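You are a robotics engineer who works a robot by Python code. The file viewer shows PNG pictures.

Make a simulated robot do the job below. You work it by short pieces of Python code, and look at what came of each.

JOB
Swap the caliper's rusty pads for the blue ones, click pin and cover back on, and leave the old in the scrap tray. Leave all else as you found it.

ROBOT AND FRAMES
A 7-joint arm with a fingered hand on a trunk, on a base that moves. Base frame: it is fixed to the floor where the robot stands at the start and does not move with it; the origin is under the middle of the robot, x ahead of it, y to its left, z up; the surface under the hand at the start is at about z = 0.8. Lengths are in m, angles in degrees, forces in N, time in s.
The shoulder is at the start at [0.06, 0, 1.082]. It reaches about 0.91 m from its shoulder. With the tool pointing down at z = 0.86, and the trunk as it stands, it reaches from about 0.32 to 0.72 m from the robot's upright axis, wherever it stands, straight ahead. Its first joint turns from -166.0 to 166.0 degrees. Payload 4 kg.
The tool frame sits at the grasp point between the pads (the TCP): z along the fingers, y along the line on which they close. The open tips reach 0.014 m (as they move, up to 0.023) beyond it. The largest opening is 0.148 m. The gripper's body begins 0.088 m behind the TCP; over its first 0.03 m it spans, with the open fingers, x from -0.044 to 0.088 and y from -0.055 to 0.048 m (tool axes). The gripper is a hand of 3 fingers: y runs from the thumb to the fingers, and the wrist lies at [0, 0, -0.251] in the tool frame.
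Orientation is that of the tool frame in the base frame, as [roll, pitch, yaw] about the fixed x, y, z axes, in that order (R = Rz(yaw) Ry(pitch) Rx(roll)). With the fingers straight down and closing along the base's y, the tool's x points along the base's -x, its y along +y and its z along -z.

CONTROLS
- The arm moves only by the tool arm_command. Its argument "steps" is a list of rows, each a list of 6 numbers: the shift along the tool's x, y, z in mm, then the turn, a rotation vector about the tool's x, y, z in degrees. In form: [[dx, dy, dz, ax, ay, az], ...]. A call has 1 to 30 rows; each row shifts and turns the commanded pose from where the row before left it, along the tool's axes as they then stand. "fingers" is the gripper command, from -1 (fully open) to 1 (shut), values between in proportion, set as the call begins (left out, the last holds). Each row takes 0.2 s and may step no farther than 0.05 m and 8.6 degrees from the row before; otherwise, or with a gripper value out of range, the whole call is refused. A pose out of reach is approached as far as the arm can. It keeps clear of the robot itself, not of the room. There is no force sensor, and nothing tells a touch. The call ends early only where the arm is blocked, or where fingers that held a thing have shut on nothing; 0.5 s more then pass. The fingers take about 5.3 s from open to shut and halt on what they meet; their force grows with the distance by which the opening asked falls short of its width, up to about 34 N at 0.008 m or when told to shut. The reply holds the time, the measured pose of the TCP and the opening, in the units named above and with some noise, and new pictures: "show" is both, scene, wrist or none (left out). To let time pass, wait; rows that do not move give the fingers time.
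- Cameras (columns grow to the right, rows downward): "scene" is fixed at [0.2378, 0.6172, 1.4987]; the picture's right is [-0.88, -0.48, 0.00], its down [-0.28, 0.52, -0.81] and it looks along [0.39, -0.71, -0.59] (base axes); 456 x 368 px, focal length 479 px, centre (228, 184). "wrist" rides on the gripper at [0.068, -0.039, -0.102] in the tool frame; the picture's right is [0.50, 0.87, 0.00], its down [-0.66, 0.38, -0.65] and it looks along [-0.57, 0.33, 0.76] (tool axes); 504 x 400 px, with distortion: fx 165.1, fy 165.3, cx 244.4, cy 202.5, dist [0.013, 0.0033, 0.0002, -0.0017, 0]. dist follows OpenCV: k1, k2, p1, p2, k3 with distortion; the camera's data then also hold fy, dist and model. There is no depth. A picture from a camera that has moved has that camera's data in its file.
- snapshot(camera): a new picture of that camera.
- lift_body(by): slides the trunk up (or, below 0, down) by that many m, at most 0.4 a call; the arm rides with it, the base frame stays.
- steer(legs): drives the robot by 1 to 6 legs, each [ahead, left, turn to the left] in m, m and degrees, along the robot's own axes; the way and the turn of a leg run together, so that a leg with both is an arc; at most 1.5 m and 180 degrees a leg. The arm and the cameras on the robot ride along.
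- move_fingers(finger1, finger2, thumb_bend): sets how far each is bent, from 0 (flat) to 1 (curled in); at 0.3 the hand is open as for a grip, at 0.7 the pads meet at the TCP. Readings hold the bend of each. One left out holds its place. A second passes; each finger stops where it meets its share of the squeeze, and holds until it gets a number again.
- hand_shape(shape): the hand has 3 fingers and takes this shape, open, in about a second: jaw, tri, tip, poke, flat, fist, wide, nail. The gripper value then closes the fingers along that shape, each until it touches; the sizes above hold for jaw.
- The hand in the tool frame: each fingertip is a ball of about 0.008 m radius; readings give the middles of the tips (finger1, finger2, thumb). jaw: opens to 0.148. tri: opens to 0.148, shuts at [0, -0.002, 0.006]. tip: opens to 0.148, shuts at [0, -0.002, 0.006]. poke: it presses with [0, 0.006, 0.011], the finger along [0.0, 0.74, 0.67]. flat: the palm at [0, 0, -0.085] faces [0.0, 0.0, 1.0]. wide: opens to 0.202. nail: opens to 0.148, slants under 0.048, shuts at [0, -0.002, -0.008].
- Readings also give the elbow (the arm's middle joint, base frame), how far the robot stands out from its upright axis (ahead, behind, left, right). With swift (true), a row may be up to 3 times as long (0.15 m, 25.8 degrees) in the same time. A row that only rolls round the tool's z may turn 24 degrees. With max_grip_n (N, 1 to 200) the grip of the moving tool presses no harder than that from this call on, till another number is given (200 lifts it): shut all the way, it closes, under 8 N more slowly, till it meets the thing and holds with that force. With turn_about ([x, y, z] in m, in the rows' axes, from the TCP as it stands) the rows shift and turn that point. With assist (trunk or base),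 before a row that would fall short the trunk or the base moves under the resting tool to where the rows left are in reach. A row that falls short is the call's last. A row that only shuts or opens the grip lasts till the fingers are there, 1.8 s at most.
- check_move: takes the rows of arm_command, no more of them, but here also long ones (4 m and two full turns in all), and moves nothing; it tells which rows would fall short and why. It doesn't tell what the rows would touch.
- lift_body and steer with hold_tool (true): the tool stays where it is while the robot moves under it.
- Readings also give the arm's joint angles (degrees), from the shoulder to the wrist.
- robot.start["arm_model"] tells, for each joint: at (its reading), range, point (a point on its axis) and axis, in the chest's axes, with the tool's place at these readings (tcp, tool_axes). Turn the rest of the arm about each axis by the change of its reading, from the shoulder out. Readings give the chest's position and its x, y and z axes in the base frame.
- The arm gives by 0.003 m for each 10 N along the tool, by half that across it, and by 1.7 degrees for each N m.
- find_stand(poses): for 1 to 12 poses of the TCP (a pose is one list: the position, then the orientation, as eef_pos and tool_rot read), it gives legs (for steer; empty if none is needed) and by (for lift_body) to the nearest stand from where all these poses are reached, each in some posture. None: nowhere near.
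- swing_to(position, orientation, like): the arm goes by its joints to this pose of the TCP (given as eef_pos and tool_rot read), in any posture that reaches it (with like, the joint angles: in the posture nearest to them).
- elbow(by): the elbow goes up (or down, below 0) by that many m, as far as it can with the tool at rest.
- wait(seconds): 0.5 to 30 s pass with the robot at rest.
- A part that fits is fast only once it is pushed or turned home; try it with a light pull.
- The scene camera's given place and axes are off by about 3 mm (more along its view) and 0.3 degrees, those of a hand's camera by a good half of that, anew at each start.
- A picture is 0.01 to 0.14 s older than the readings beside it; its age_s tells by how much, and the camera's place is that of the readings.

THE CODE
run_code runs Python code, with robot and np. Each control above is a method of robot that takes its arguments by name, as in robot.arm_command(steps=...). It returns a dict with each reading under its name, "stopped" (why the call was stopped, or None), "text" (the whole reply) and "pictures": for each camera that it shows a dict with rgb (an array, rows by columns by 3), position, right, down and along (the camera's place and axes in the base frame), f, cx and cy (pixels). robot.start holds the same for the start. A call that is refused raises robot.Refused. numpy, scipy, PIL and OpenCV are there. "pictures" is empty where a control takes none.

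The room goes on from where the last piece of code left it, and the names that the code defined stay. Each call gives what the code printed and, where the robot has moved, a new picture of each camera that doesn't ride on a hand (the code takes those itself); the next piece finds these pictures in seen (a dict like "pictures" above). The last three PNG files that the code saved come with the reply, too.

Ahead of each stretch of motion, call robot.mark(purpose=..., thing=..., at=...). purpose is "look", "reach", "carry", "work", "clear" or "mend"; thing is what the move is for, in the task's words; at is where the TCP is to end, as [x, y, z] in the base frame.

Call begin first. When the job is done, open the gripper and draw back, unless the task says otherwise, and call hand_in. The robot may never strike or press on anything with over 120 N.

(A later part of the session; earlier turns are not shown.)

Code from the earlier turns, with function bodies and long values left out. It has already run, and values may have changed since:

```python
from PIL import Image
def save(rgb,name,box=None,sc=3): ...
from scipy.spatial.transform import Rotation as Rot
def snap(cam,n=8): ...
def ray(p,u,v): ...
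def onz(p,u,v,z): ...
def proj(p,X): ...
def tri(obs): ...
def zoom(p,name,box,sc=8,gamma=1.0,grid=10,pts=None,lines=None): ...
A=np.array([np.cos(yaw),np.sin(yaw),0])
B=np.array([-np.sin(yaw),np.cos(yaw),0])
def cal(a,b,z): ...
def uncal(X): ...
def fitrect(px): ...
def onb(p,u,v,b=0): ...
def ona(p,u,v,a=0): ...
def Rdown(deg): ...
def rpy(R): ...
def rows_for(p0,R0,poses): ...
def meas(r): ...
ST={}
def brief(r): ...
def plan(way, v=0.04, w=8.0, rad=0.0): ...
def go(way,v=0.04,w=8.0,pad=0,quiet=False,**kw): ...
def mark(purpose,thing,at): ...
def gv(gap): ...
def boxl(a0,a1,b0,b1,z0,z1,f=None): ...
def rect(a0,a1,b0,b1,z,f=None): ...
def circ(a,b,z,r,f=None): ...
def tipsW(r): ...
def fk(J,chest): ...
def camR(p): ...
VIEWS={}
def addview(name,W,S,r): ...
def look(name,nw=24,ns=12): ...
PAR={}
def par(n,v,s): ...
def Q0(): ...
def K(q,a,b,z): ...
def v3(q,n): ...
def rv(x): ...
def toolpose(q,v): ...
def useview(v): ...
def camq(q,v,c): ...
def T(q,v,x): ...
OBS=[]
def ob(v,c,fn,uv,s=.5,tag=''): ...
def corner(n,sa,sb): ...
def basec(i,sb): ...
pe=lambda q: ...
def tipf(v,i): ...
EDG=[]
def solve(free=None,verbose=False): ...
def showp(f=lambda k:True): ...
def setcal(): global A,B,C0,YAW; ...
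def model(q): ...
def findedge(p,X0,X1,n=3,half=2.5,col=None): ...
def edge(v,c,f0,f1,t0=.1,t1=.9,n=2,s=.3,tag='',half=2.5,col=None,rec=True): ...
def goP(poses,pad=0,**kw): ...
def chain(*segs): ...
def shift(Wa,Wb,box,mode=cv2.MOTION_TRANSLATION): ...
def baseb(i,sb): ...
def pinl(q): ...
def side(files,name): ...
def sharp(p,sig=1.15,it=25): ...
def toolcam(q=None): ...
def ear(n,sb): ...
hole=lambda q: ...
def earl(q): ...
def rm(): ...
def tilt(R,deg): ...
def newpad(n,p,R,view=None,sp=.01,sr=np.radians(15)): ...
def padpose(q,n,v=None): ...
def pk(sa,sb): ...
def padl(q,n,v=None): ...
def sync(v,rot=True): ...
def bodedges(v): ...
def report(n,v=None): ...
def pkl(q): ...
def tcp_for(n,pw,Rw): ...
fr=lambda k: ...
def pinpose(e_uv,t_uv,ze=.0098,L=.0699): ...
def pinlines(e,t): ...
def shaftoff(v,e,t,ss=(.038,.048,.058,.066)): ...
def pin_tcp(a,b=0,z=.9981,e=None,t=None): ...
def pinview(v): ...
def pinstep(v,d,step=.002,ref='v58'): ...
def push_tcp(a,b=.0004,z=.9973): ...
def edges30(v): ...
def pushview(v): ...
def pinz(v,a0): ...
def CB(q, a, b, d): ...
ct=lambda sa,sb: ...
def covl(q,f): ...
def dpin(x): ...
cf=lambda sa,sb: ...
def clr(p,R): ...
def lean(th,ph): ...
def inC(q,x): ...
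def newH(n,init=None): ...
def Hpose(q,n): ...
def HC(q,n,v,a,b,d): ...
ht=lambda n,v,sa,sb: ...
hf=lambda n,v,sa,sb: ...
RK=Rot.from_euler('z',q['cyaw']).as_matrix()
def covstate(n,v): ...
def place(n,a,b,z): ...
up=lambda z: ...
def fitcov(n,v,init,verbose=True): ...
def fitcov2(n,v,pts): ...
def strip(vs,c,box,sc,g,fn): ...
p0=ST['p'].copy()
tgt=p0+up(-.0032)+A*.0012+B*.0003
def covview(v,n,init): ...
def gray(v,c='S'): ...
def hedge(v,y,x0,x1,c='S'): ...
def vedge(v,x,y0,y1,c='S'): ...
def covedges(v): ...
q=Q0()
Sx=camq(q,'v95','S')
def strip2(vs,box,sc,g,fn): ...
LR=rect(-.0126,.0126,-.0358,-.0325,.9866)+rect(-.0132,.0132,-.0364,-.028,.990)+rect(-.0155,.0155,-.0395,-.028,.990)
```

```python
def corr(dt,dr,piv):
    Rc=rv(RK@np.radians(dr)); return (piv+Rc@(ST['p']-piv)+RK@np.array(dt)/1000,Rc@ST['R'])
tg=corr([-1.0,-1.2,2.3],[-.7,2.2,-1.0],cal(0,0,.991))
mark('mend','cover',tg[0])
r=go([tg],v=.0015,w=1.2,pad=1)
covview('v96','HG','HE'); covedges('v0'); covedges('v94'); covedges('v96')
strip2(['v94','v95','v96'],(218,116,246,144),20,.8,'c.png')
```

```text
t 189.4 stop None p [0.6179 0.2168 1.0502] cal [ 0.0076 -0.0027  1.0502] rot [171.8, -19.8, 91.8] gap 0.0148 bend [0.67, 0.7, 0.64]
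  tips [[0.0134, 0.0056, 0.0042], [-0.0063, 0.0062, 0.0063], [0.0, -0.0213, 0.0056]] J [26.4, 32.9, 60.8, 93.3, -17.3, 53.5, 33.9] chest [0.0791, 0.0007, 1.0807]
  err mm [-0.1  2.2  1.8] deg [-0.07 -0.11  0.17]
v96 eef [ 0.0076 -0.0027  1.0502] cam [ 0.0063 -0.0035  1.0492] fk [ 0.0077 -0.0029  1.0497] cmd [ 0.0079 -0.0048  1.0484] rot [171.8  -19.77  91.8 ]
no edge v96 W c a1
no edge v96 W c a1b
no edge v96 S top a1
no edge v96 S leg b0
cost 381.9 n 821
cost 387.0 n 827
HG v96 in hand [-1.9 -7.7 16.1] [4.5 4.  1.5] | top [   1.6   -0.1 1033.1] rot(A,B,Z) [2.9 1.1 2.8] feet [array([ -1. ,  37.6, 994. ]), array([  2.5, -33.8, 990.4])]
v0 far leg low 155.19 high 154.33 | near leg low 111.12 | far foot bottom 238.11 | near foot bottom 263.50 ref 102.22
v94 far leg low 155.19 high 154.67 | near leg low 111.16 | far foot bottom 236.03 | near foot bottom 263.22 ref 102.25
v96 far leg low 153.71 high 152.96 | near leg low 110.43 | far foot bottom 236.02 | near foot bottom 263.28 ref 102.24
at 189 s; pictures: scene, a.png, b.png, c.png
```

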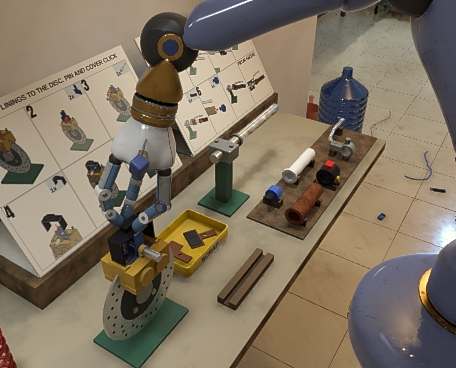

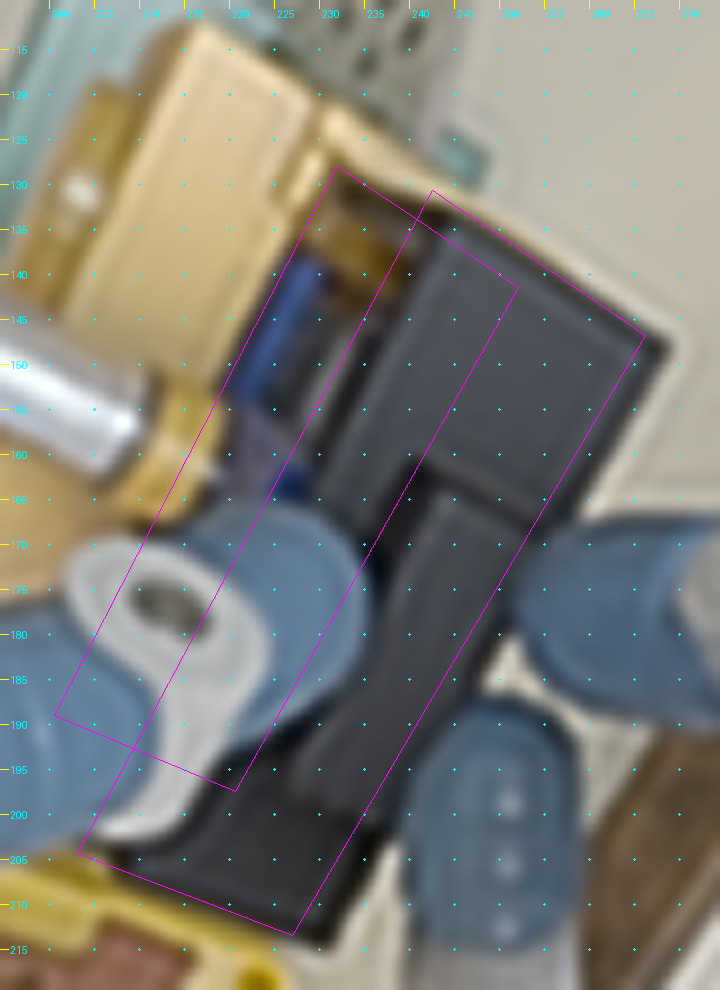

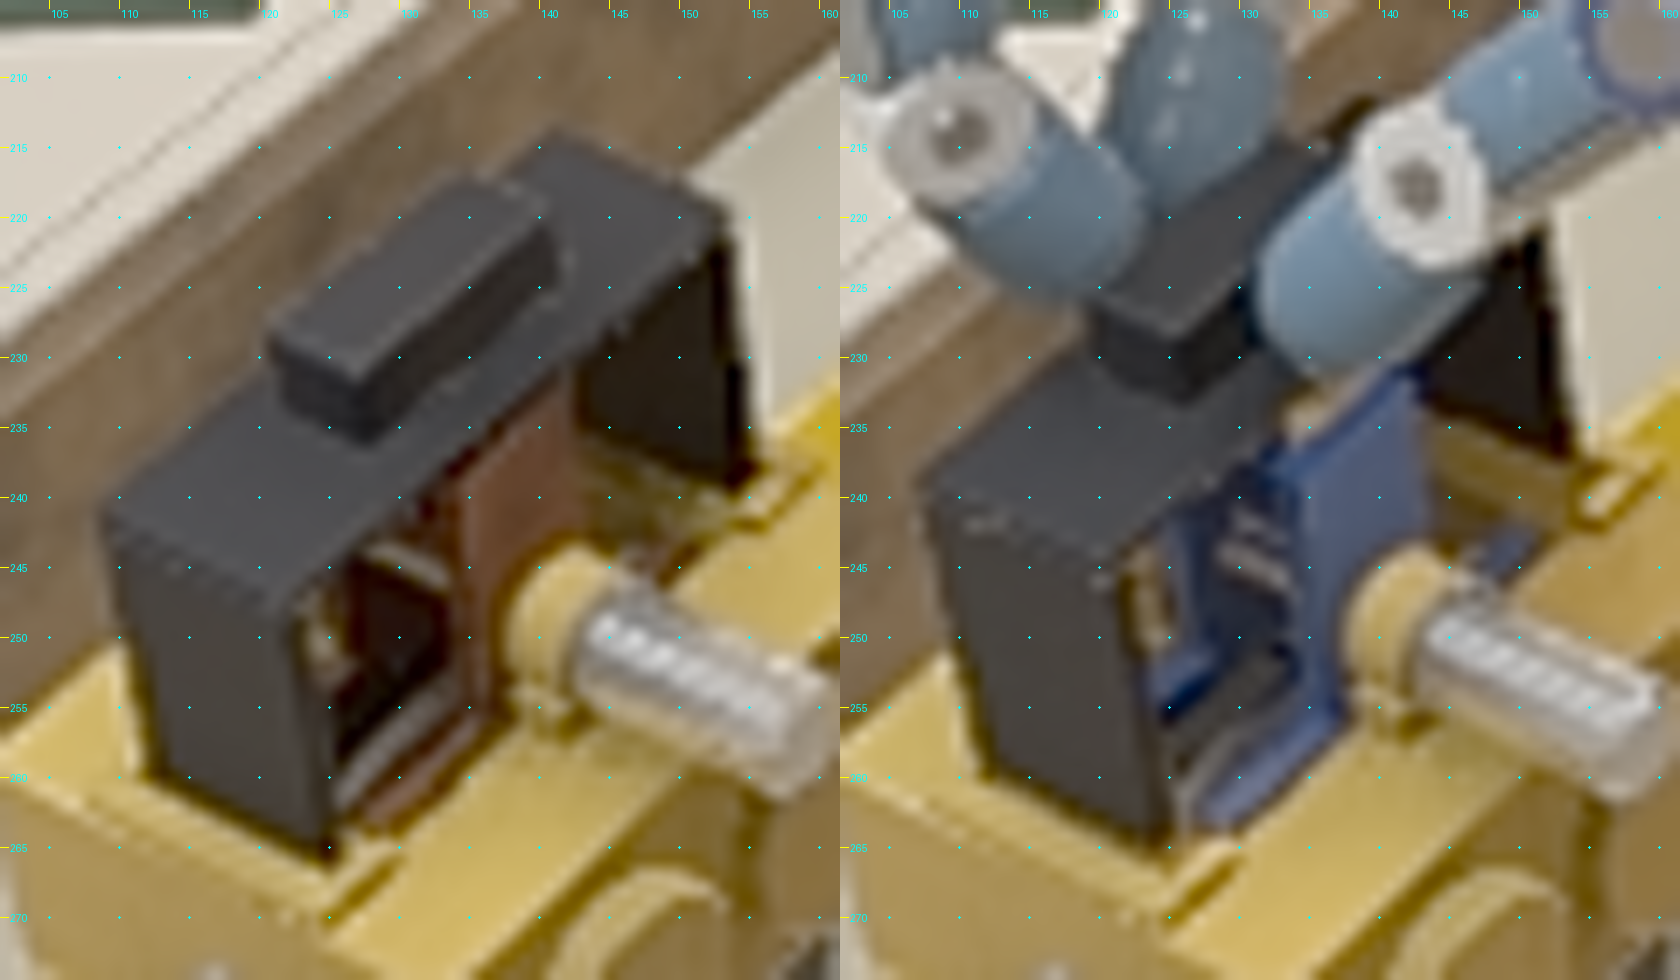

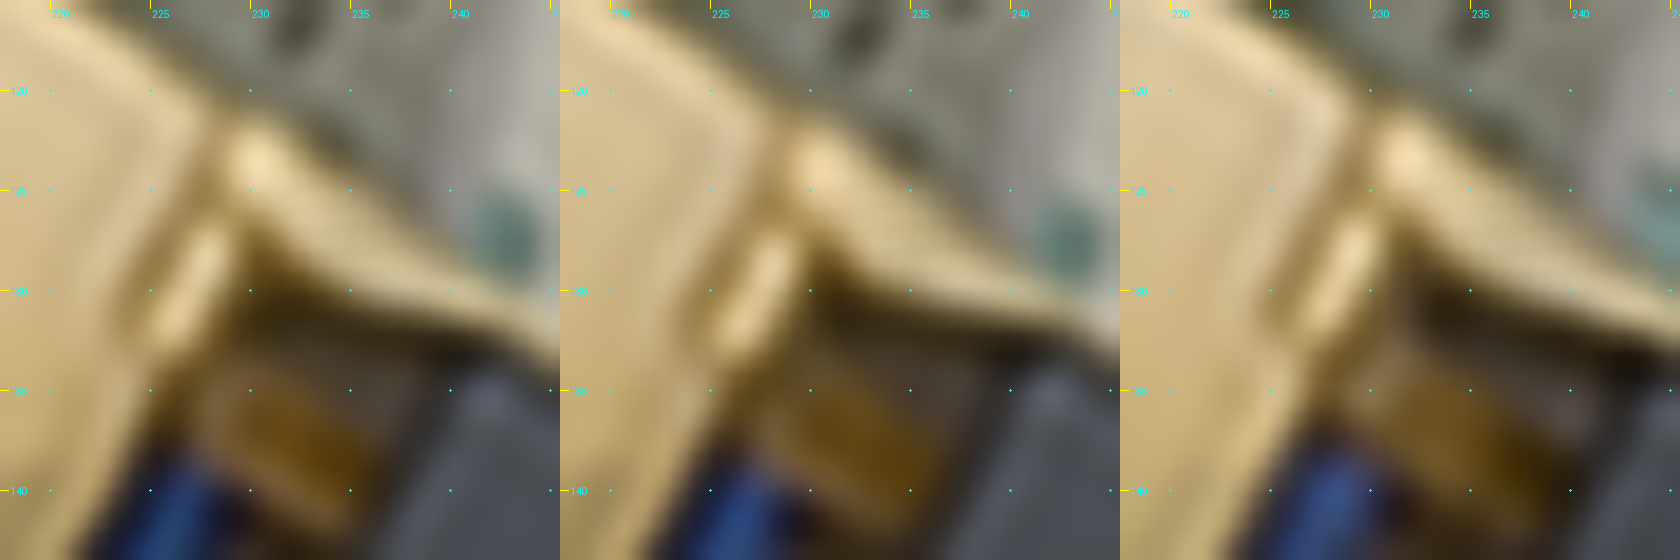

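```python
tg=corr([-1.6,0,3.6],[0,0,-.7],cal(0,0,.991))
mark('mend','cover',tg[0])
r=robot.move_fingers(finger1=0.707,thumb_bend=0.65); brief(r)
r=go([tg],v=.002,w=1.2,pad=1)
look('v97'); q=Q0()
LS=rect(-q['cov_a'],q['cov_a'],-q['cov_b'],q['cov_b'],.993)+rect(-q['cov_a'],q['cov_a'],-q['cov_b'],q['cov_b'],1.034)
zoom(sharp(camq(q,'v97','W')),'a.png',(195,110,280,222),10,.7,grid=5)
zoom(camq(q,'v97','S'),'b.png',(100,205,165,275),15,.55,grid=5)
covedges('v97')
```

```text
t 190.7 stop None p [0.6182 0.2162 1.0473] cal [ 0.008  -0.0033  1.0473] rot [171.8, -19.8, 91.7] gap 0.014 bend [0.7, 0.71, 0.59]
  tips [[0.0079, 0.0028, 0.0051], [-0.0072, 0.0009, 0.0032], [-0.0003, -0.0247, 0.0048]] J [26.3, 32.9, 60.6, 93.4, -17.5, 53.3, 34.0] chest [0.0802, 0.0008, 1.0797]
  err mm [ 0.2  1.6 -1.1] deg [-0.07 -0.11  0.07]
t 191.9 stop None p [0.6155 0.2169 1.0514] cal [ 0.0052 -0.0027  1.0514] rot [172.2, -19.8, 90.7] gap 0.0111 bend [0.69, 0.7, 0.62]
  tips [[0.0084, 0.0048, 0.0056], [-0.0033, 0.0071, 0.0067], [0.0001, -0.02, 0.005]] J [26.4, 32.3, 60.6, 93.6, -16.9, 53.5, 34.8] chest [0.08, 0.0007, 1.0798]
  err mm [-0.8  2.3 -0.6] deg [-0.08  0.27 -0.09]
v97 eef [ 0.0052 -0.0027  1.0514] cam [ 0.0053 -0.0037  1.0519] fk [ 0.0059 -0.0035  1.0509] cmd [ 0.0062 -0.0049  1.052 ] rot [172.17 -19.8   90.66]
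v97 far leg low 152.46 high 152.23 | near leg low 110.85 | far foot bottom 236.65 | near foot bottom 263.31 ref 102.24
at 192 s; pictures: scene, a.png, b.png
```

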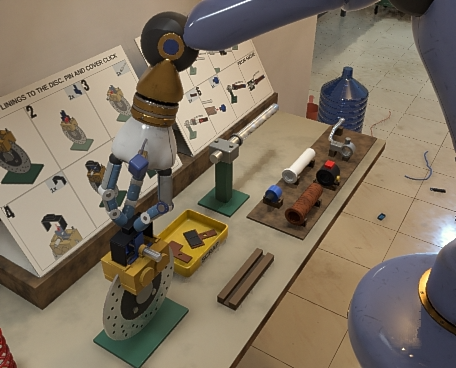

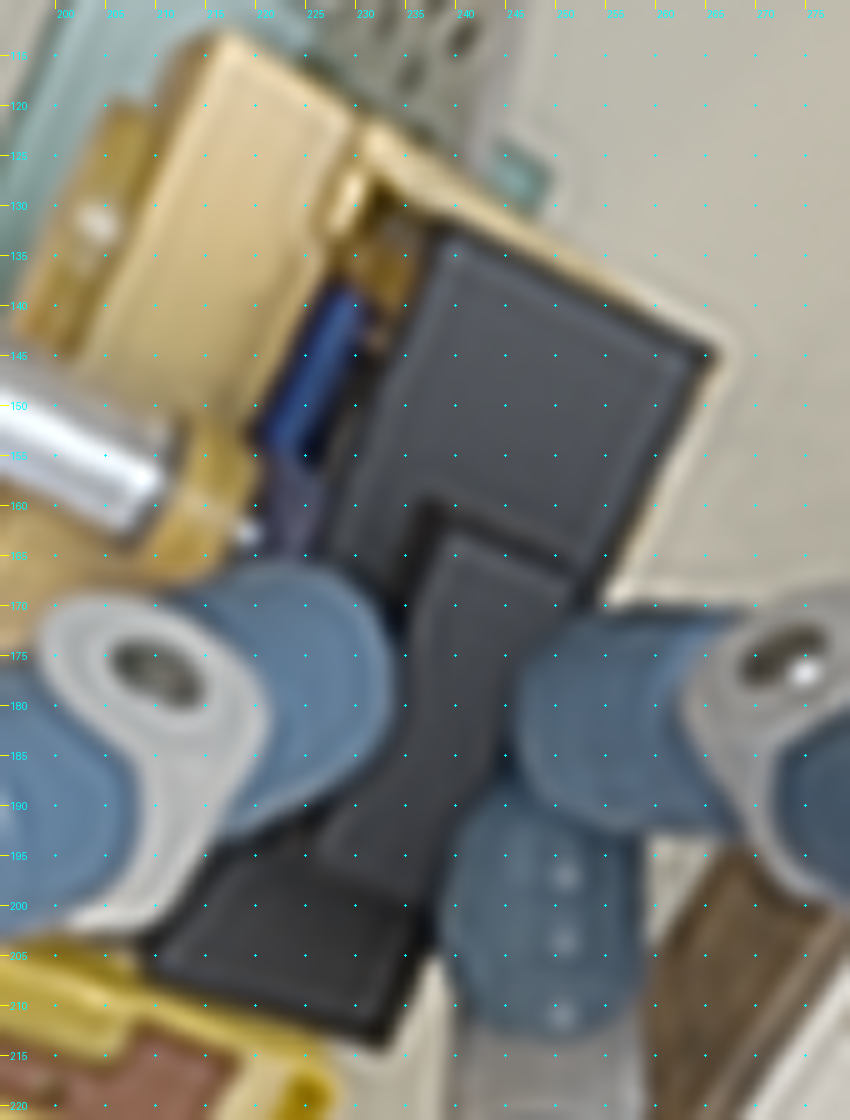

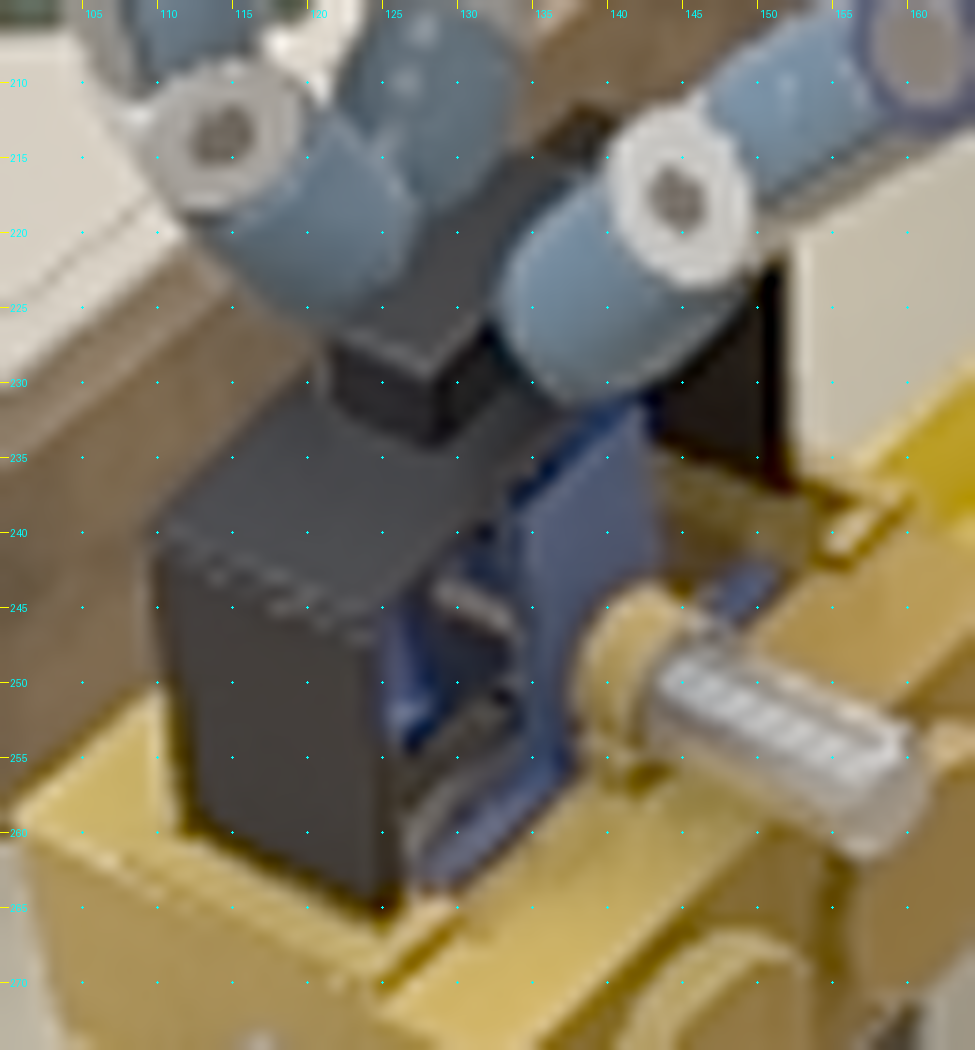

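```python
def fitcov3(n,v,init,pts):
    newH(n,init); o0=len(OBS)
    for c,kind,sa,sb,uv in pts: ob(v,c,(ht if kind=='t' else hf)(n,v,sa,sb),uv,.35,'hand')
    solve(lambda k:k[:2]==n)
    fitcov(n,v,n,False); q=Q0()
    for v_,c,fn,uv,s,tag in OBS[o0:]: print(v_,c,np.round(proj(camq(q,v_,c),fn(q))[0]-uv,2))
    Lh=covl(q,lambda a,b,d:HC(q,n,v,a,b,d))
    zoom(sharp(camq(q,v,'W')),'a.png',(195,110,280,222),9,.7,grid=5,lines=Lh)
    zoom(camq(q,v,'S'),'b.png',(100,205,165,275),14,.55,grid=5,lines=Lh)
fitcov3('HI','v97','HE',[('W','t',1,1,(267.3,144.6)),('W','t',1,-1,(233.3,215.2)),('W','t',-1,-1,(207.6,207.3)),('S','t',1,1,(109.2,238.7)),('S','t',-1,1,(123.3,245.6)),('S','t',1,-1,(138.3,211.2))])
```

```text
cost 392.0 n 839
cost 408.0 n 855
cost 408.3 n 855
HI v97 in hand [-2.3 -8.4 18. ] [ 0.1  3.7 -4.2] | top [  -0.4   -0.2 1033.1] rot(A,B,Z) [ 2.3 -4.7  5.6] feet [array([ -0.6,  37.3, 993.6]), array([  6.5, -33.9, 991. ])]
v97 W [-0.52 -0.12]
v97 W [-0.33 -0.04]
v97 W [0.46 0.4 ]
v97 S [-0.08  0.12]
v97 S [ 0.58 -0.08]
v97 S [0.45 0.1 ]
at 192 s; pictures: a.png, b.png
```

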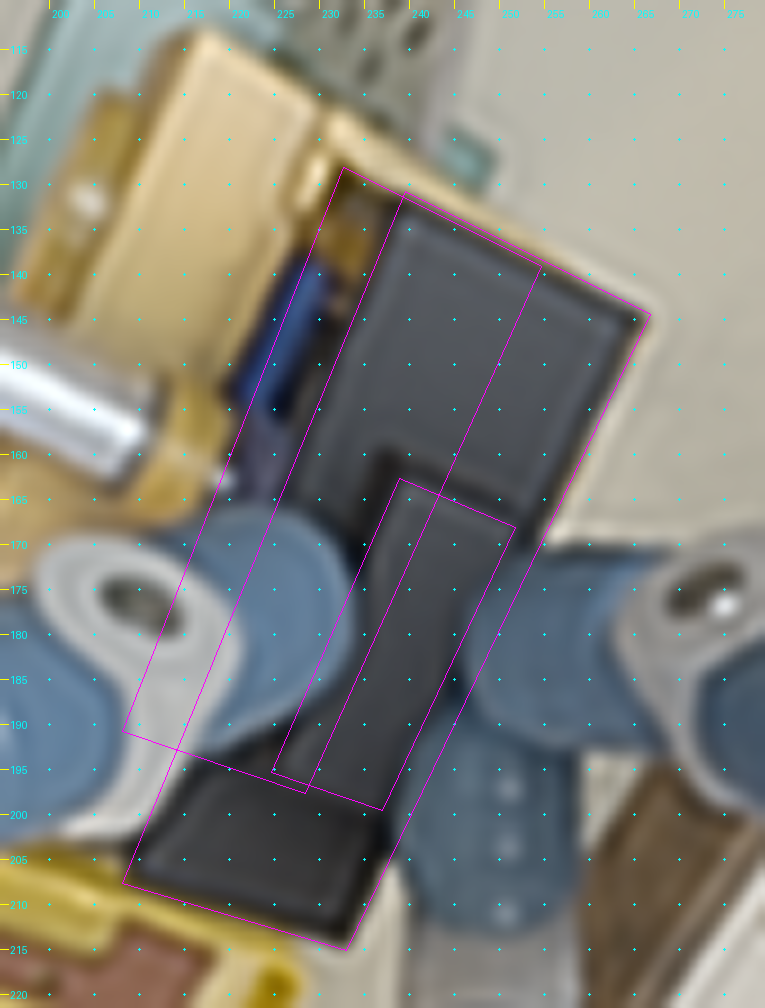

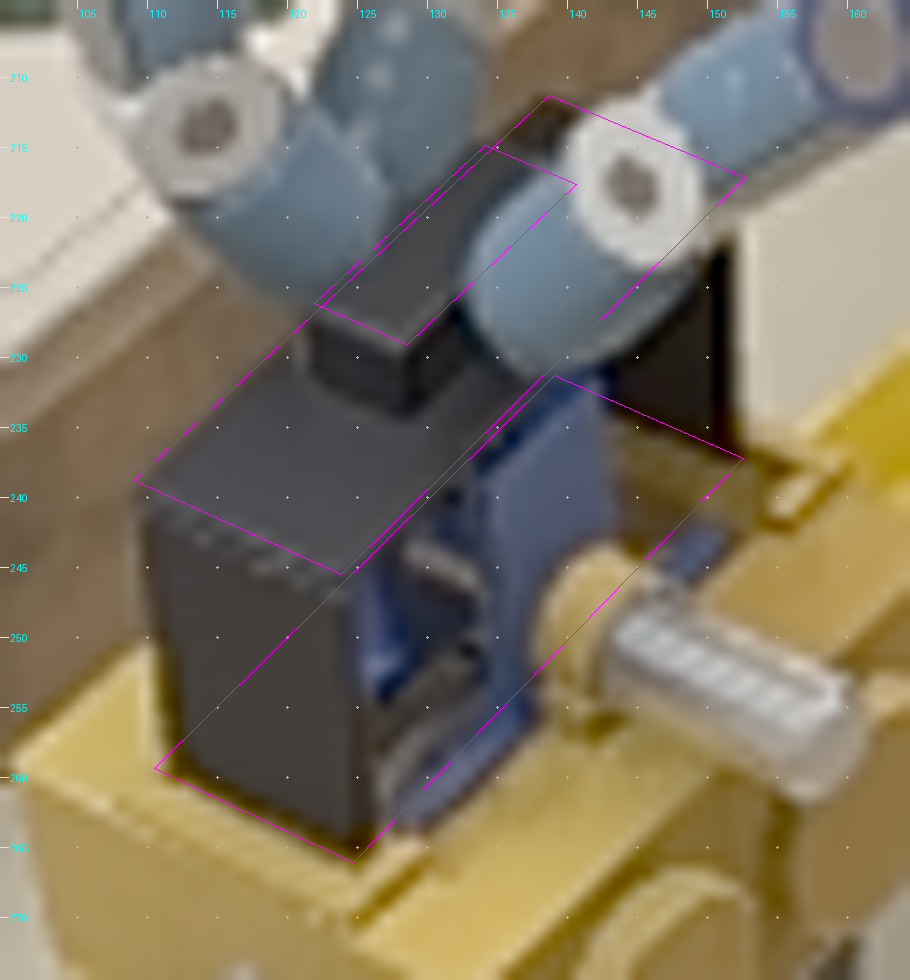

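```python
tg=corr([0.2,0,4.2],[-1.0,3.6,-5.2],cal(-.0004,0,1.033))
mid=corr([0,0,3.0],[-.3,1.0,-1.5],cal(-.0004,0,1.033))
mark('mend','cover',tg[0])
r=go([mid,tg],v=.002,w=1.8,pad=1)
look('v98'); q=Q0()
for box in [(236,128,270,158),(205,200,237,220)]:
    print(shift(VIEWS['v97']['W'],VIEWS['v98']['W'],box))
fitcov('HJ','v98','HI'); q=Q0()
LS=rect(-q['cov_a'],q['cov_a'],-q['cov_b'],q['cov_b'],.996)+rect(-q['cov_a'],q['cov_a'],-q['cov_b'],q['cov_b'],1.037)
zoom(sharp(camq(q,'v98','W')),'a.png',(195,110,280,222),10,.7,grid=5,lines=LS)
zoom(camq(q,'v98','S'),'b.png',(100,205,165,275),15,.55,grid=5,lines=LS)
zoom(sharp(camq(q,'v98','W')),'c.png',(215,112,275,160),16,.8,grid=5)
covedges('v0');covedges('v98')
```

```text
t 193.6 stop None p [0.618  0.216  1.0558] cal [ 0.0078 -0.0035  1.0558] rot [176.1, -18.8, 84.7] gap 0.0101 bend [0.71, 0.69, 0.61]
  tips [[0.0063, 0.0034, 0.0049], [-0.0106, 0.002, 0.0046], [0.0003, -0.021, 0.0034]] J [23.2, 32.7, 58.0, 89.9, -16.3, 57.9, 39.9] chest [0.0801, 0.0007, 1.0798]
  err mm [ 0.7  1.7 -0.1] deg [-0.11  0.34  0.4 ]
v98 eef [ 0.0078 -0.0035  1.0558] cam [ 0.0069 -0.0046  1.0547] fk [ 0.0078 -0.0036  1.0559] cmd [ 0.0071 -0.0052  1.0559] rot [176.15 -18.72  84.65]
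(array([-2.86,  2.61]), 0.932)
(array([-5.03,  0.86]), 0.674)
no edge v98 W c a1b
no edge v98 W c b0
no edge v98 S leg a1
no edge v98 S leg a1 up
cost 411.8 n 864
no edge v98 S leg a1 up
no edge v98 S leg b0
cost 414.6 n 866
W bod b1 [0.12 0.32]
W bod a0 [-0.1  0.1]
W c b1 [-0.03]
W c a1 [ 0.04 -0.03]
W c a1b [-0.02]
W c b0 [-0.02]
S leg a1 [-0.09]
S top a1 [-0.11]
HJ v98 in hand [ -5.1 -11.1  26.9] [-19.    6.1  -3.2] | top [  -1.8   -0.1 1027.4] rot(A,B,Z) [  3.6 -18.7  -6.4] feet [array([ 15. ,  37.1, 991.5]), array([  7.9, -33.9, 985.8])]
v0 far leg low 155.19 high 154.33 | near leg low 111.12 | far foot bottom 238.11 | near foot bottom 263.50 ref 102.22
v98 far leg low 154.44 high 151.66 | near leg low 110.45 | far foot bottom 233.96 | near foot bottom 259.13 ref 102.24
at 194 s; pictures: scene, a.png, b.png, c.png
```

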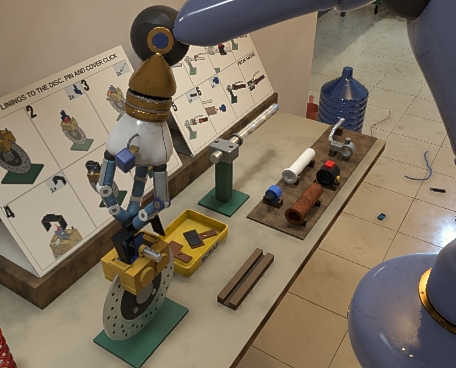

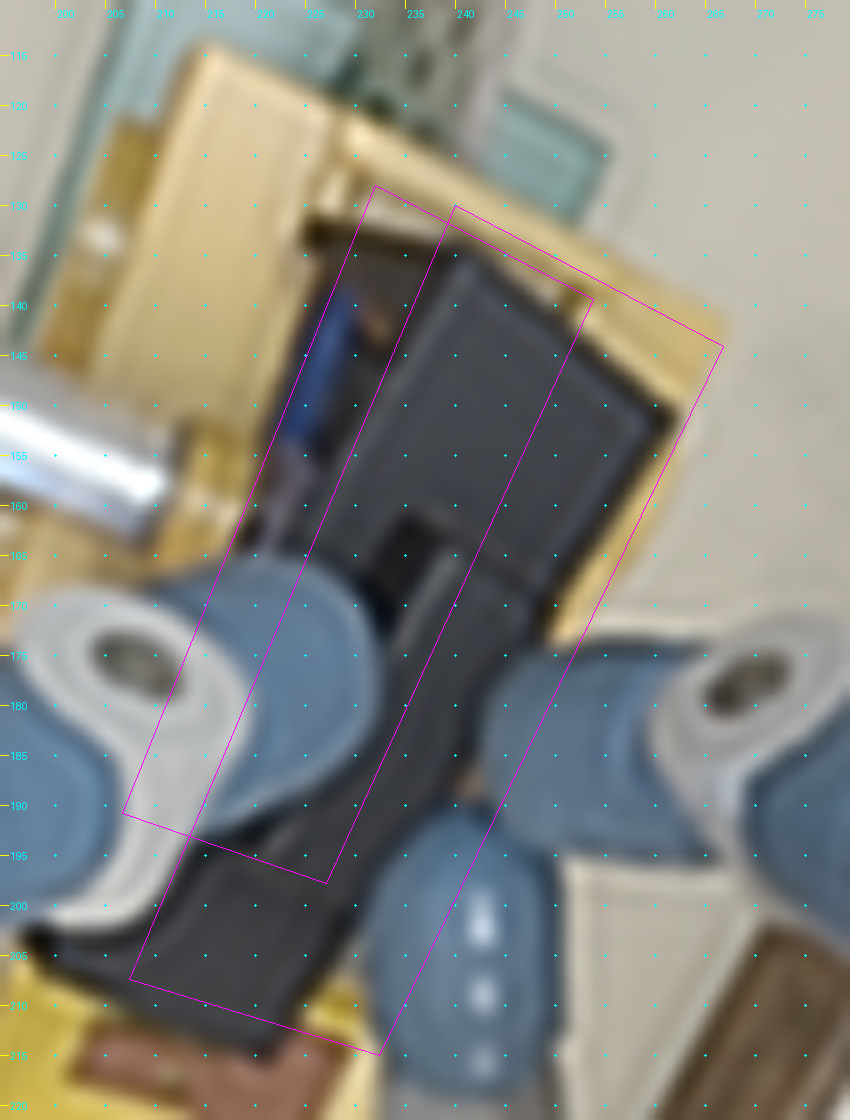

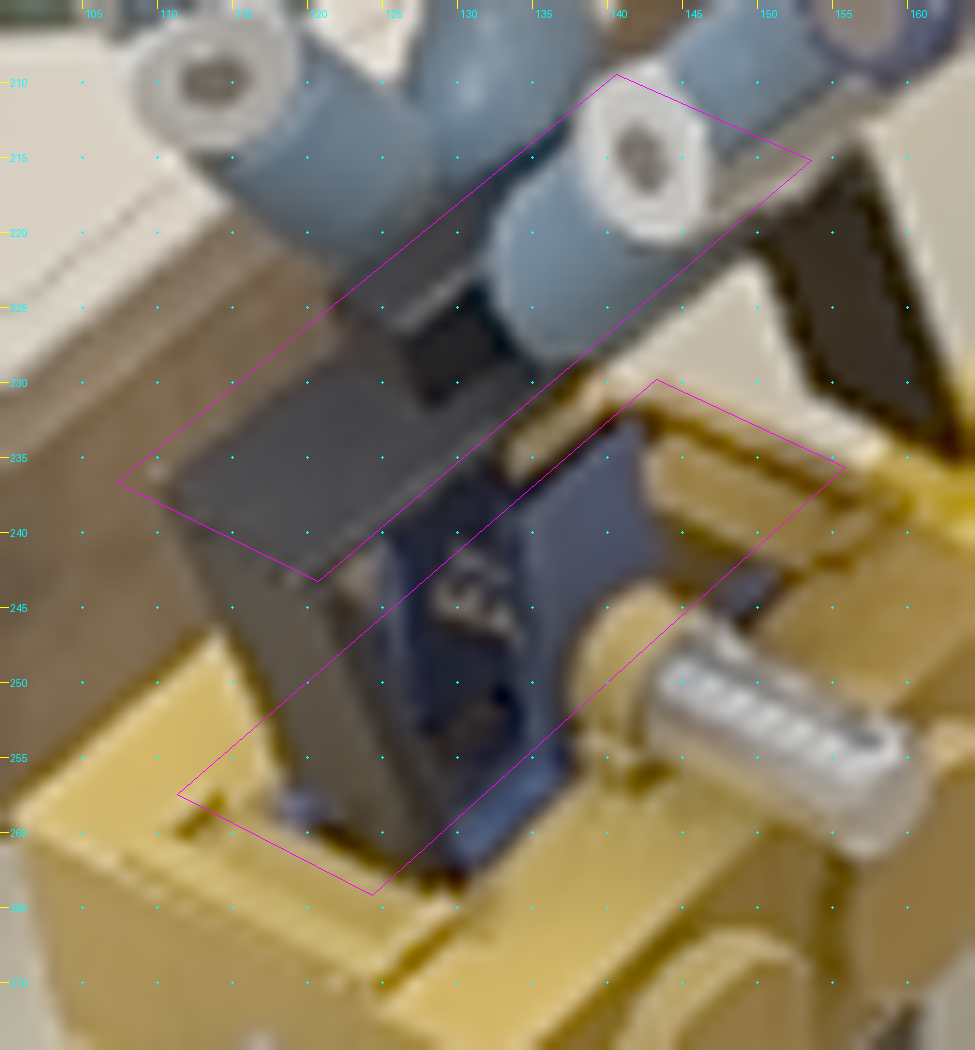

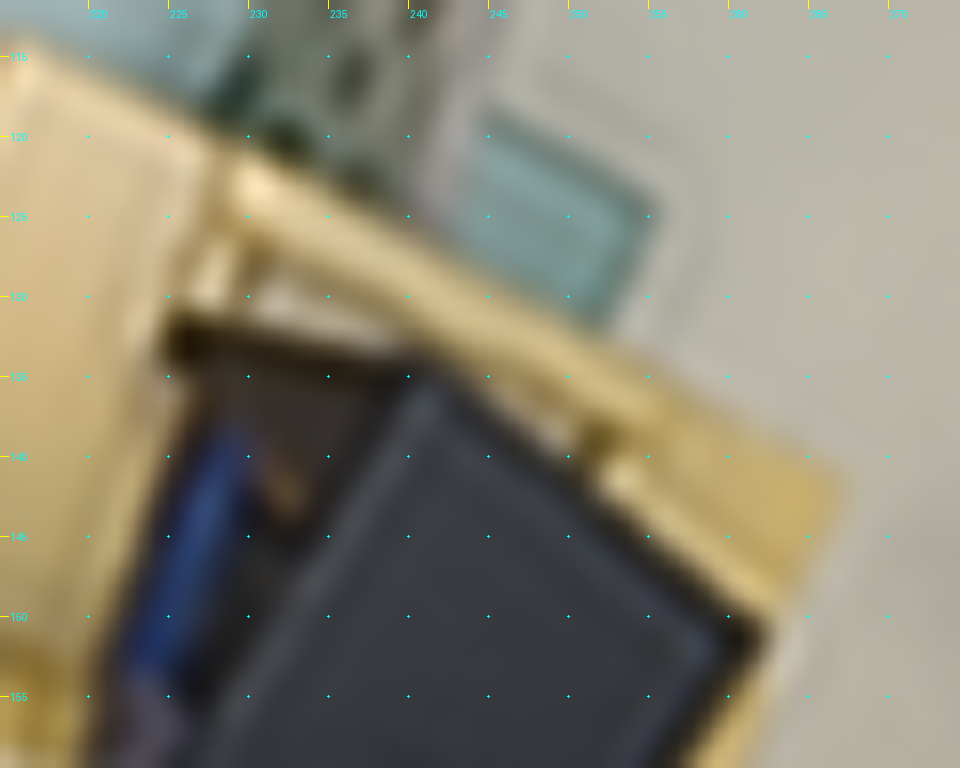

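```python
EDG[:]=[e for e in EDG if e[0]!='v98']
def fitcov4(n,v,init,pts,sig=.3):
    newH(n,init)
    for ax in 'xyz': PAR[n+'_r'+ax]['s']=.4
    o0=len(OBS)
    edge(v,'W',corner('bod',-1,1),corner('bod',1,1),.04,.22,n=2,tag='bod b1',s=.4)
    edge(v,'W',corner('bod',-1,1),corner('bod',-1,-1),.05,.38,tag='bod a0')
    for c,kind,sa,sb,uv in pts: ob(v,c,(ht if kind=='t' else hf)(n,v,sa,sb),uv,.35,'hand')
    solve(lambda k:k[:2]==n or k[:len(v)+1]==v+'_'); q=Q0()
    for v_,c,fn,uv,s,tag in OBS[o0:]: print(v_,c,np.round(proj(camq(q,v_,c),fn(q))[0]-uv,2))
    covstate(n,v)
    t,Rh=Hpose(q,n); print('tips in cover',[np.round(Rh.T@(np.array(x)-t)*1000,1) for x in VIEWS[v]['r']['fingertips']])
    Lh=covl(q,lambda a,b,d:HC(q,n,v,a,b,d)); tw=[T(q,v,t) for t in VIEWS[v]['r']['fingertips']]
    zoom(sharp(camq(q,v,'W')),'a.png',(190,110,280,222),9,.7,grid=5,lines=Lh,pts=tw)
    zoom(camq(q,v,'S'),'b.png',(100,200,170,275),13,.55,grid=5,lines=Lh,pts=tw)
fitcov4('HJ','v98','HE',[('W','t',1,1,(262.8,150.7)),('W','t',1,-1,(221.5,215.3)),('W','t',-1,-1,(196.8,205.8)),('W','t',-1,1,(240.5,133.2)),('W','f',-1,1,(224.7,131)),('S','t',1,1,(110.3,236.8)),('S','t',-1,-1,(157.2,213.6)),('S','f',1,1,(119.7,258.7)),('S','f',-1,1,(130,264)),('S','f',-1,-1,(164.9,234.8))])
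q=Q0()
for n,v in (('HA','v89'),('HB','v91'),('HE','v94'),('HI','v97')):
    t,Rh=Hpose(q,n); print(v,'tips in cover',[np.round(Rh.T@(np.array(x)-t)*1000,1) for x in VIEWS[v]['r']['fingertips']])
print('v4',[np.round((uncal(T(q,'v4',x))-[0,0,q['cov_z']])*1000,1) for x in VIEWS['v4']['r']['fingertips']])
```

```text
cost 454.7 n 879
v98 W [-0.62 -0.38]
v98 W [-0.27  1.15]
v98 W [0.64 1.03]
v98 W [ 0.47 -0.23]
v98 W [ 0.22 -0.21]
v98 S [-0.17  0.72]
v98 S [0.87 0.68]
v98 S [-0.16 -0.73]
v98 S [-0.27  0.3 ]
v98 S [0.77 0.05]
HJ v98 in hand [ -5.3 -12.4  18.3] [ 6.8 -4.8  9.1] | top [  -3.6   -3.1 1036.2] rot(A,B,Z) [-6.4 10.1 -9.9] feet [array([ -5.4,  28. , 991.6]), array([ -16.9,  -42. , 1000.6])]
tips in cover [array([10.7,  6. , 20.3]), array([12.6, -9.3, 13.3]), array([-11.9,  -2.4,  13.3])]
v89 tips in cover [array([10.4,  6.7, 17.8]), array([12.8, -5.8, 11.8]), array([-13.7,  -0.9,  10.1])]
v91 tips in cover [array([11.1,  5.3, 17.1]), array([13. , -5.7, 11.4]), array([-13.5,  -0.7,   9.8])]
v94 tips in cover [array([11.7,  8.2, 15.8]), array([13.4, -6.4, 11.7]), array([-14.8,  -1.5,   9.7])]
v97 tips in cover [array([12.9,  5.6, 15.6]), array([14.7, -5.4, 11.1]), array([-12.3,  -0.8,  12.5])]
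v4 [array([17.4,  4.2,  7.1]), array([15.8, -5.9,  7.4]), array([-11.8,  -0.7,   9.7])]
at 194 s; pictures: a.png, b.png
```

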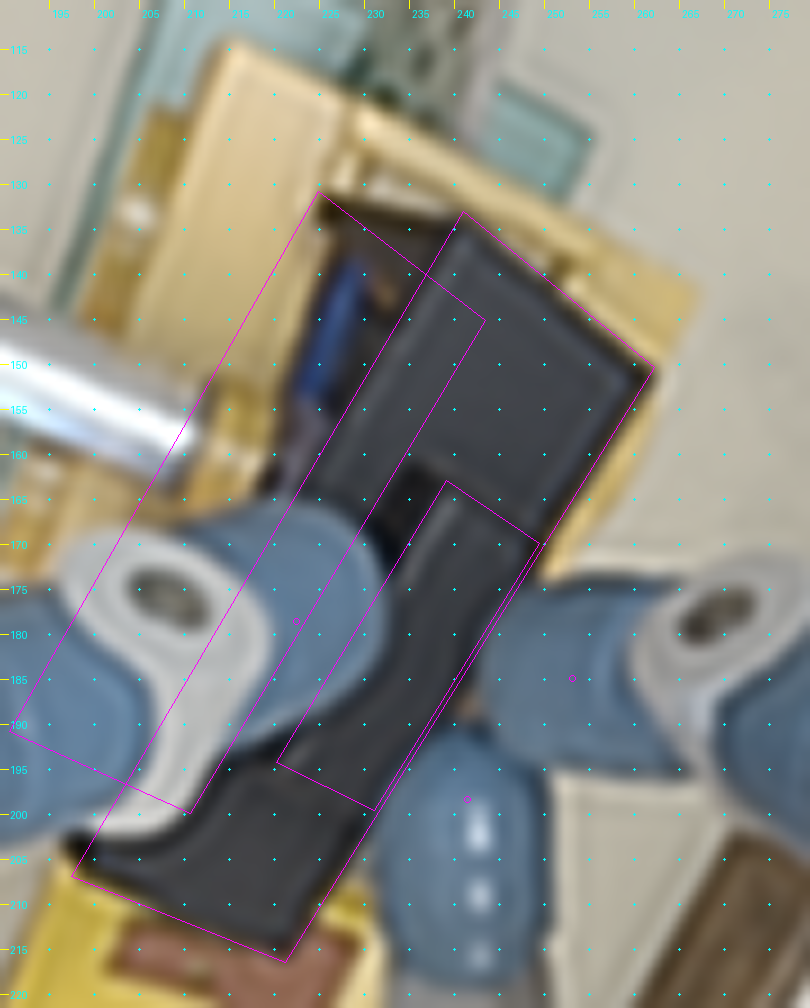

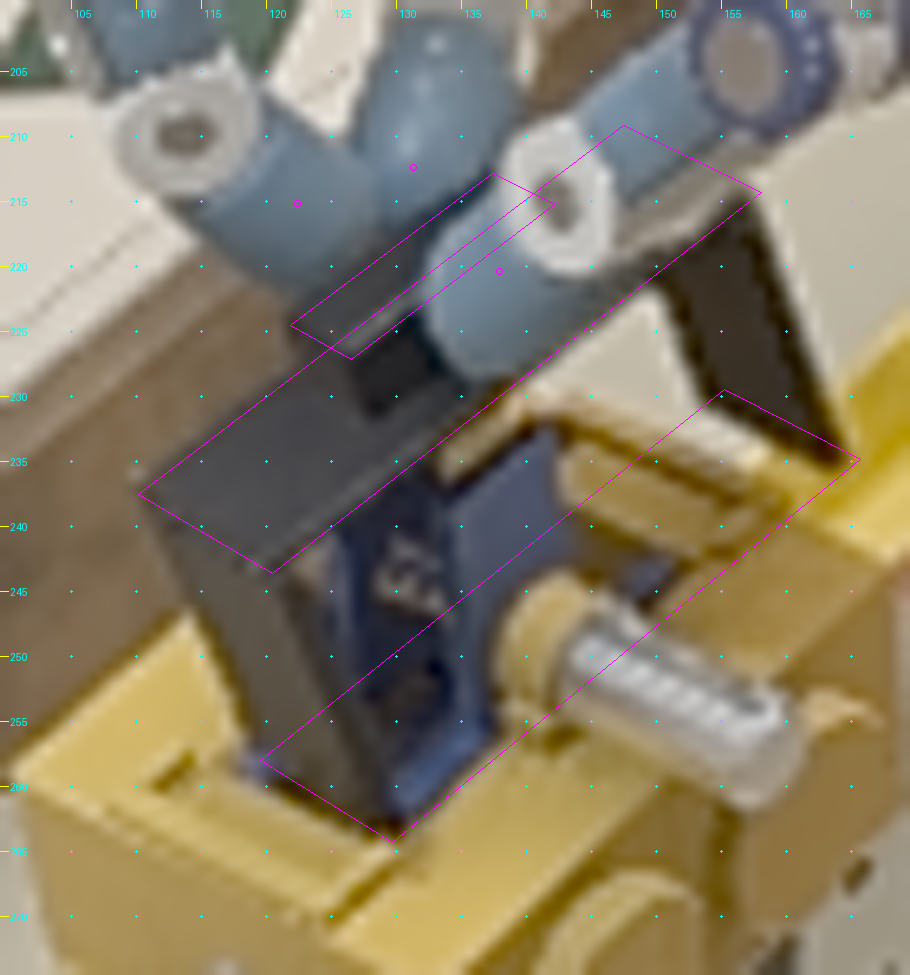

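```python
n,v='HJ','v98'
OBS[:]=[o for o in OBS if o[0]!=v]
ob(v,'W',hf(n,v,-1,1),(224.7,131),.4,'hand')
t_=lambda sa,sb:ht(n,v,sa,sb); f_=lambda sa,sb:hf(n,v,sa,sb)
for it in range(3):
    EDG[:]=[e for e in EDG if e[0]!=v]; e0=len(EDG)
    edge(v,'W',corner('bod',-1,1),corner('bod',1,1),.04,.22,n=2,tag='bod b1',s=.4)
    edge(v,'W',corner('bod',-1,1),corner('bod',1,1),.8,.96,n=1,tag='bod b1b',s=.4,col=[1,0,-1])
    edge(v,'W',corner('bod',1,1),corner('bod',1,-1),.03,.12,n=1,tag='bod a1',s=.4,col=[1,0,-1])
    edge(v,'W',corner('bod',-1,1),corner('bod',-1,-1),.05,.38,tag='bod a0')
    edge(v,'W',t_(-1,1),t_(1,1),.15,.9,tag='c b1')
    edge(v,'W',t_(1,1),t_(1,-1),.04,.28,tag='c a1')
    edge(v,'W',t_(1,1),t_(1,-1),.85,.96,n=1,tag='c a1b')
    edge(v,'W',t_(-1,-1),t_(1,-1),.15,.9,tag='c b0')
    edge(v,'W',t_(-1,1),f_(-1,1),.15,.85,tag='c leg')
    edge(v,'S',t_(1,1),f_(1,1),.55,.85,n=1,tag='leg a1')
    edge(v,'S',t_(1,1),f_(1,1),.05,.4,n=1,tag='leg a1 up',col=[1,0,-1])
    edge(v,'S',t_(1,1),t_(1,-1),.04,.28,n=1,tag='top a1',col=[1,0,-1])
    edge(v,'S',t_(-1,-1),f_(-1,-1),.1,.9,n=2,tag='leg b0')
    edge(v,'S',f_(1,1),f_(-1,1),.25,.85,n=2,tag='foot')
    solve(lambda k:k[:2]==n or k[:4]==v+'_')
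q=Q0()
for v_,c,fn,uv,nn,s,tag in EDG[e0:]: print(c,tag,np.round(((proj(camq(q,v_,c),fn(q))-uv)*nn).sum(1),2))
covstate(n,v); print({k:round(PAR[k]['sd'],4) for k in PAR if k[:2]==n})
Lh=covl(q,lambda a,b,d:HC(q,n,v,a,b,d))
zoom(sharp(camq(q,v,'W')),'a.png',(190,110,280,222),9,.7,grid=5,lines=Lh)
zoom(camq(q,v,'S'),'b.png',(100,200,170,275),13,.55,grid=5,lines=Lh)
pT,RT=place(n,0,0,1.035); print(uncal(pT),Rot.from_matrix(RT).as_euler('xyz',degrees=True), uncal(toolpose(q,v)[0]))
```

```text
cost 434.1 n 879
cost 434.7 n 879
cost 433.1 n 879
W bod b1 [0.21 0.41]
W bod b1b [0.31]
W bod a1 [-0.19]
W bod a0 [0.01 0.21]
W c b1 [0.23 0.12]
W c a1 [ 0.02 -0.08]
W c a1b [-0.09]
W c b0 [ 0.11 -0.39]
W c leg [0.2  0.12]
S leg a1 [0.22]
S leg a1 up [0.4]
S top a1 [0.99]
S leg b0 [-0.09 -0.17]
S foot [-0.88 -0.59]
HJ v98 in hand [ -6.  -11.6  18.8] [ 7.5 -3.9  9.4] | top [  -2.8   -3.4 1034.7] rot(A,B,Z) [ -5.4  10.8 -10. ] feet [array([ -4.9,  28.5, 990.6]), array([-16.6, -41.7, 998.5])]
{'HJ_x': np.float64(0.0003), 'HJ_rx': np.float64(0.0166), 'HJ_y': np.float64(0.0003), 'HJ_ry': np.float64(0.0115), 'HJ_z': np.float64(0.0005), 'HJ_rz': np.float64(0.0126)}
[ 0.0065 -0.0015  1.0569] [164.1246 -23.1678  98.961 ] [ 0.0075 -0.0043  1.0551]
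at 194 s; pictures: a.png, b.png
```

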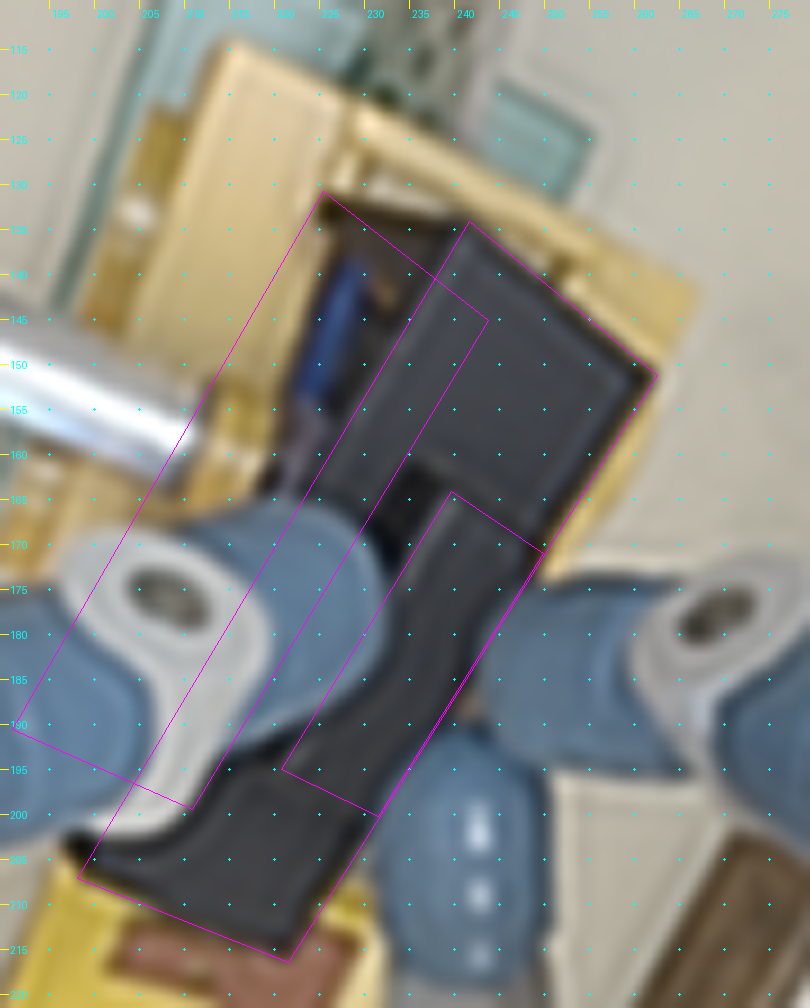

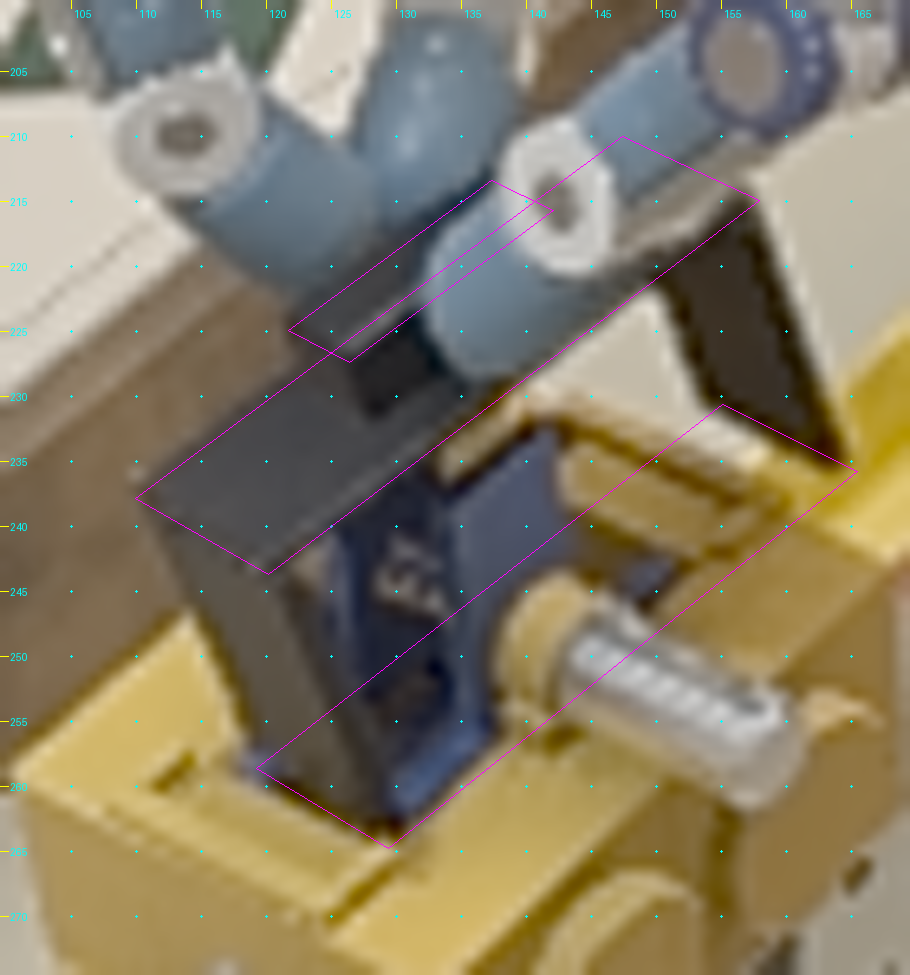

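```python
q=Q0(); pv,Rv=toolpose(q,'v98'); pT,RT=place('HJ',0,0,1.0355)
dR=RT@Rv.T
tg=(ST['p']+(pT-pv),dR@ST['R'])
mark('mend','cover',tg[0])
r=go([tg],v=.002,w=3.0,pad=1)
look('v99'); q=Q0()
for box in [(232,128,268,158),(197,200,230,220),(220,126,240,140)]:
    print(shift(VIEWS['v98']['W'],VIEWS['v99']['W'],box))
LS=rect(-q['cov_a'],q['cov_a'],-q['cov_b'],q['cov_b'],.9945)+rect(-q['cov_a'],q['cov_a'],-q['cov_b'],q['cov_b'],1.0355)
zoom(sharp(camq(q,'v99','W')),'a.png',(190,110,280,222),9,.7,grid=5,lines=LS)
zoom(camq(q,'v99','S'),'b.png',(100,205,165,275),15,.55,grid=5,lines=LS)
zoom(sharp(camq(q,'v99','W')),'c.png',(210,112,270,160),16,.8,grid=5)
covedges('v0');covedges('v99')
```

```text
t 195.4 stop None p [0.6163 0.2169 1.0559] cal [ 0.006  -0.0027  1.0559] rot [164.2, -23.5, 98.8] gap 0.0101 bend [0.71, 0.69, 0.61]
  tips [[0.0049, 0.003, 0.0045], [-0.0118, 0.002, 0.0046], [0.0003, -0.021, 0.0034]] J [34.1, 30.9, 66.2, 99.8, -14.6, 44.4, 26.0] chest [0.0801, 0.0005, 1.0798]
  err mm [-0.1 -0.3 -2.3] deg [0.   0.44 0.21]
v99 eef [ 0.006  -0.0027  1.0559] cam [ 0.007  -0.0032  1.0572] fk [ 0.0062 -0.0015  1.0579] cmd [ 0.0061 -0.0024  1.0582] rot [164.22 -23.59  98.76]
(array([-0.4 ,  0.64]), 0.97)
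(array([-0.59, -0.73]), 0.772)
(array([-4.31, -0.39]), 0.896)
v0 far leg low 155.19 high 154.33 | near leg low 111.12 | far foot bottom 238.11 | near foot bottom 263.50 ref 102.22
v99 far leg low 155.69 high 155.19 | near leg low 111.88 | far foot bottom 237.26 | near foot bottom 263.71 ref 102.25
at 195 s; pictures: scene, a.png, b.png, c.png
```

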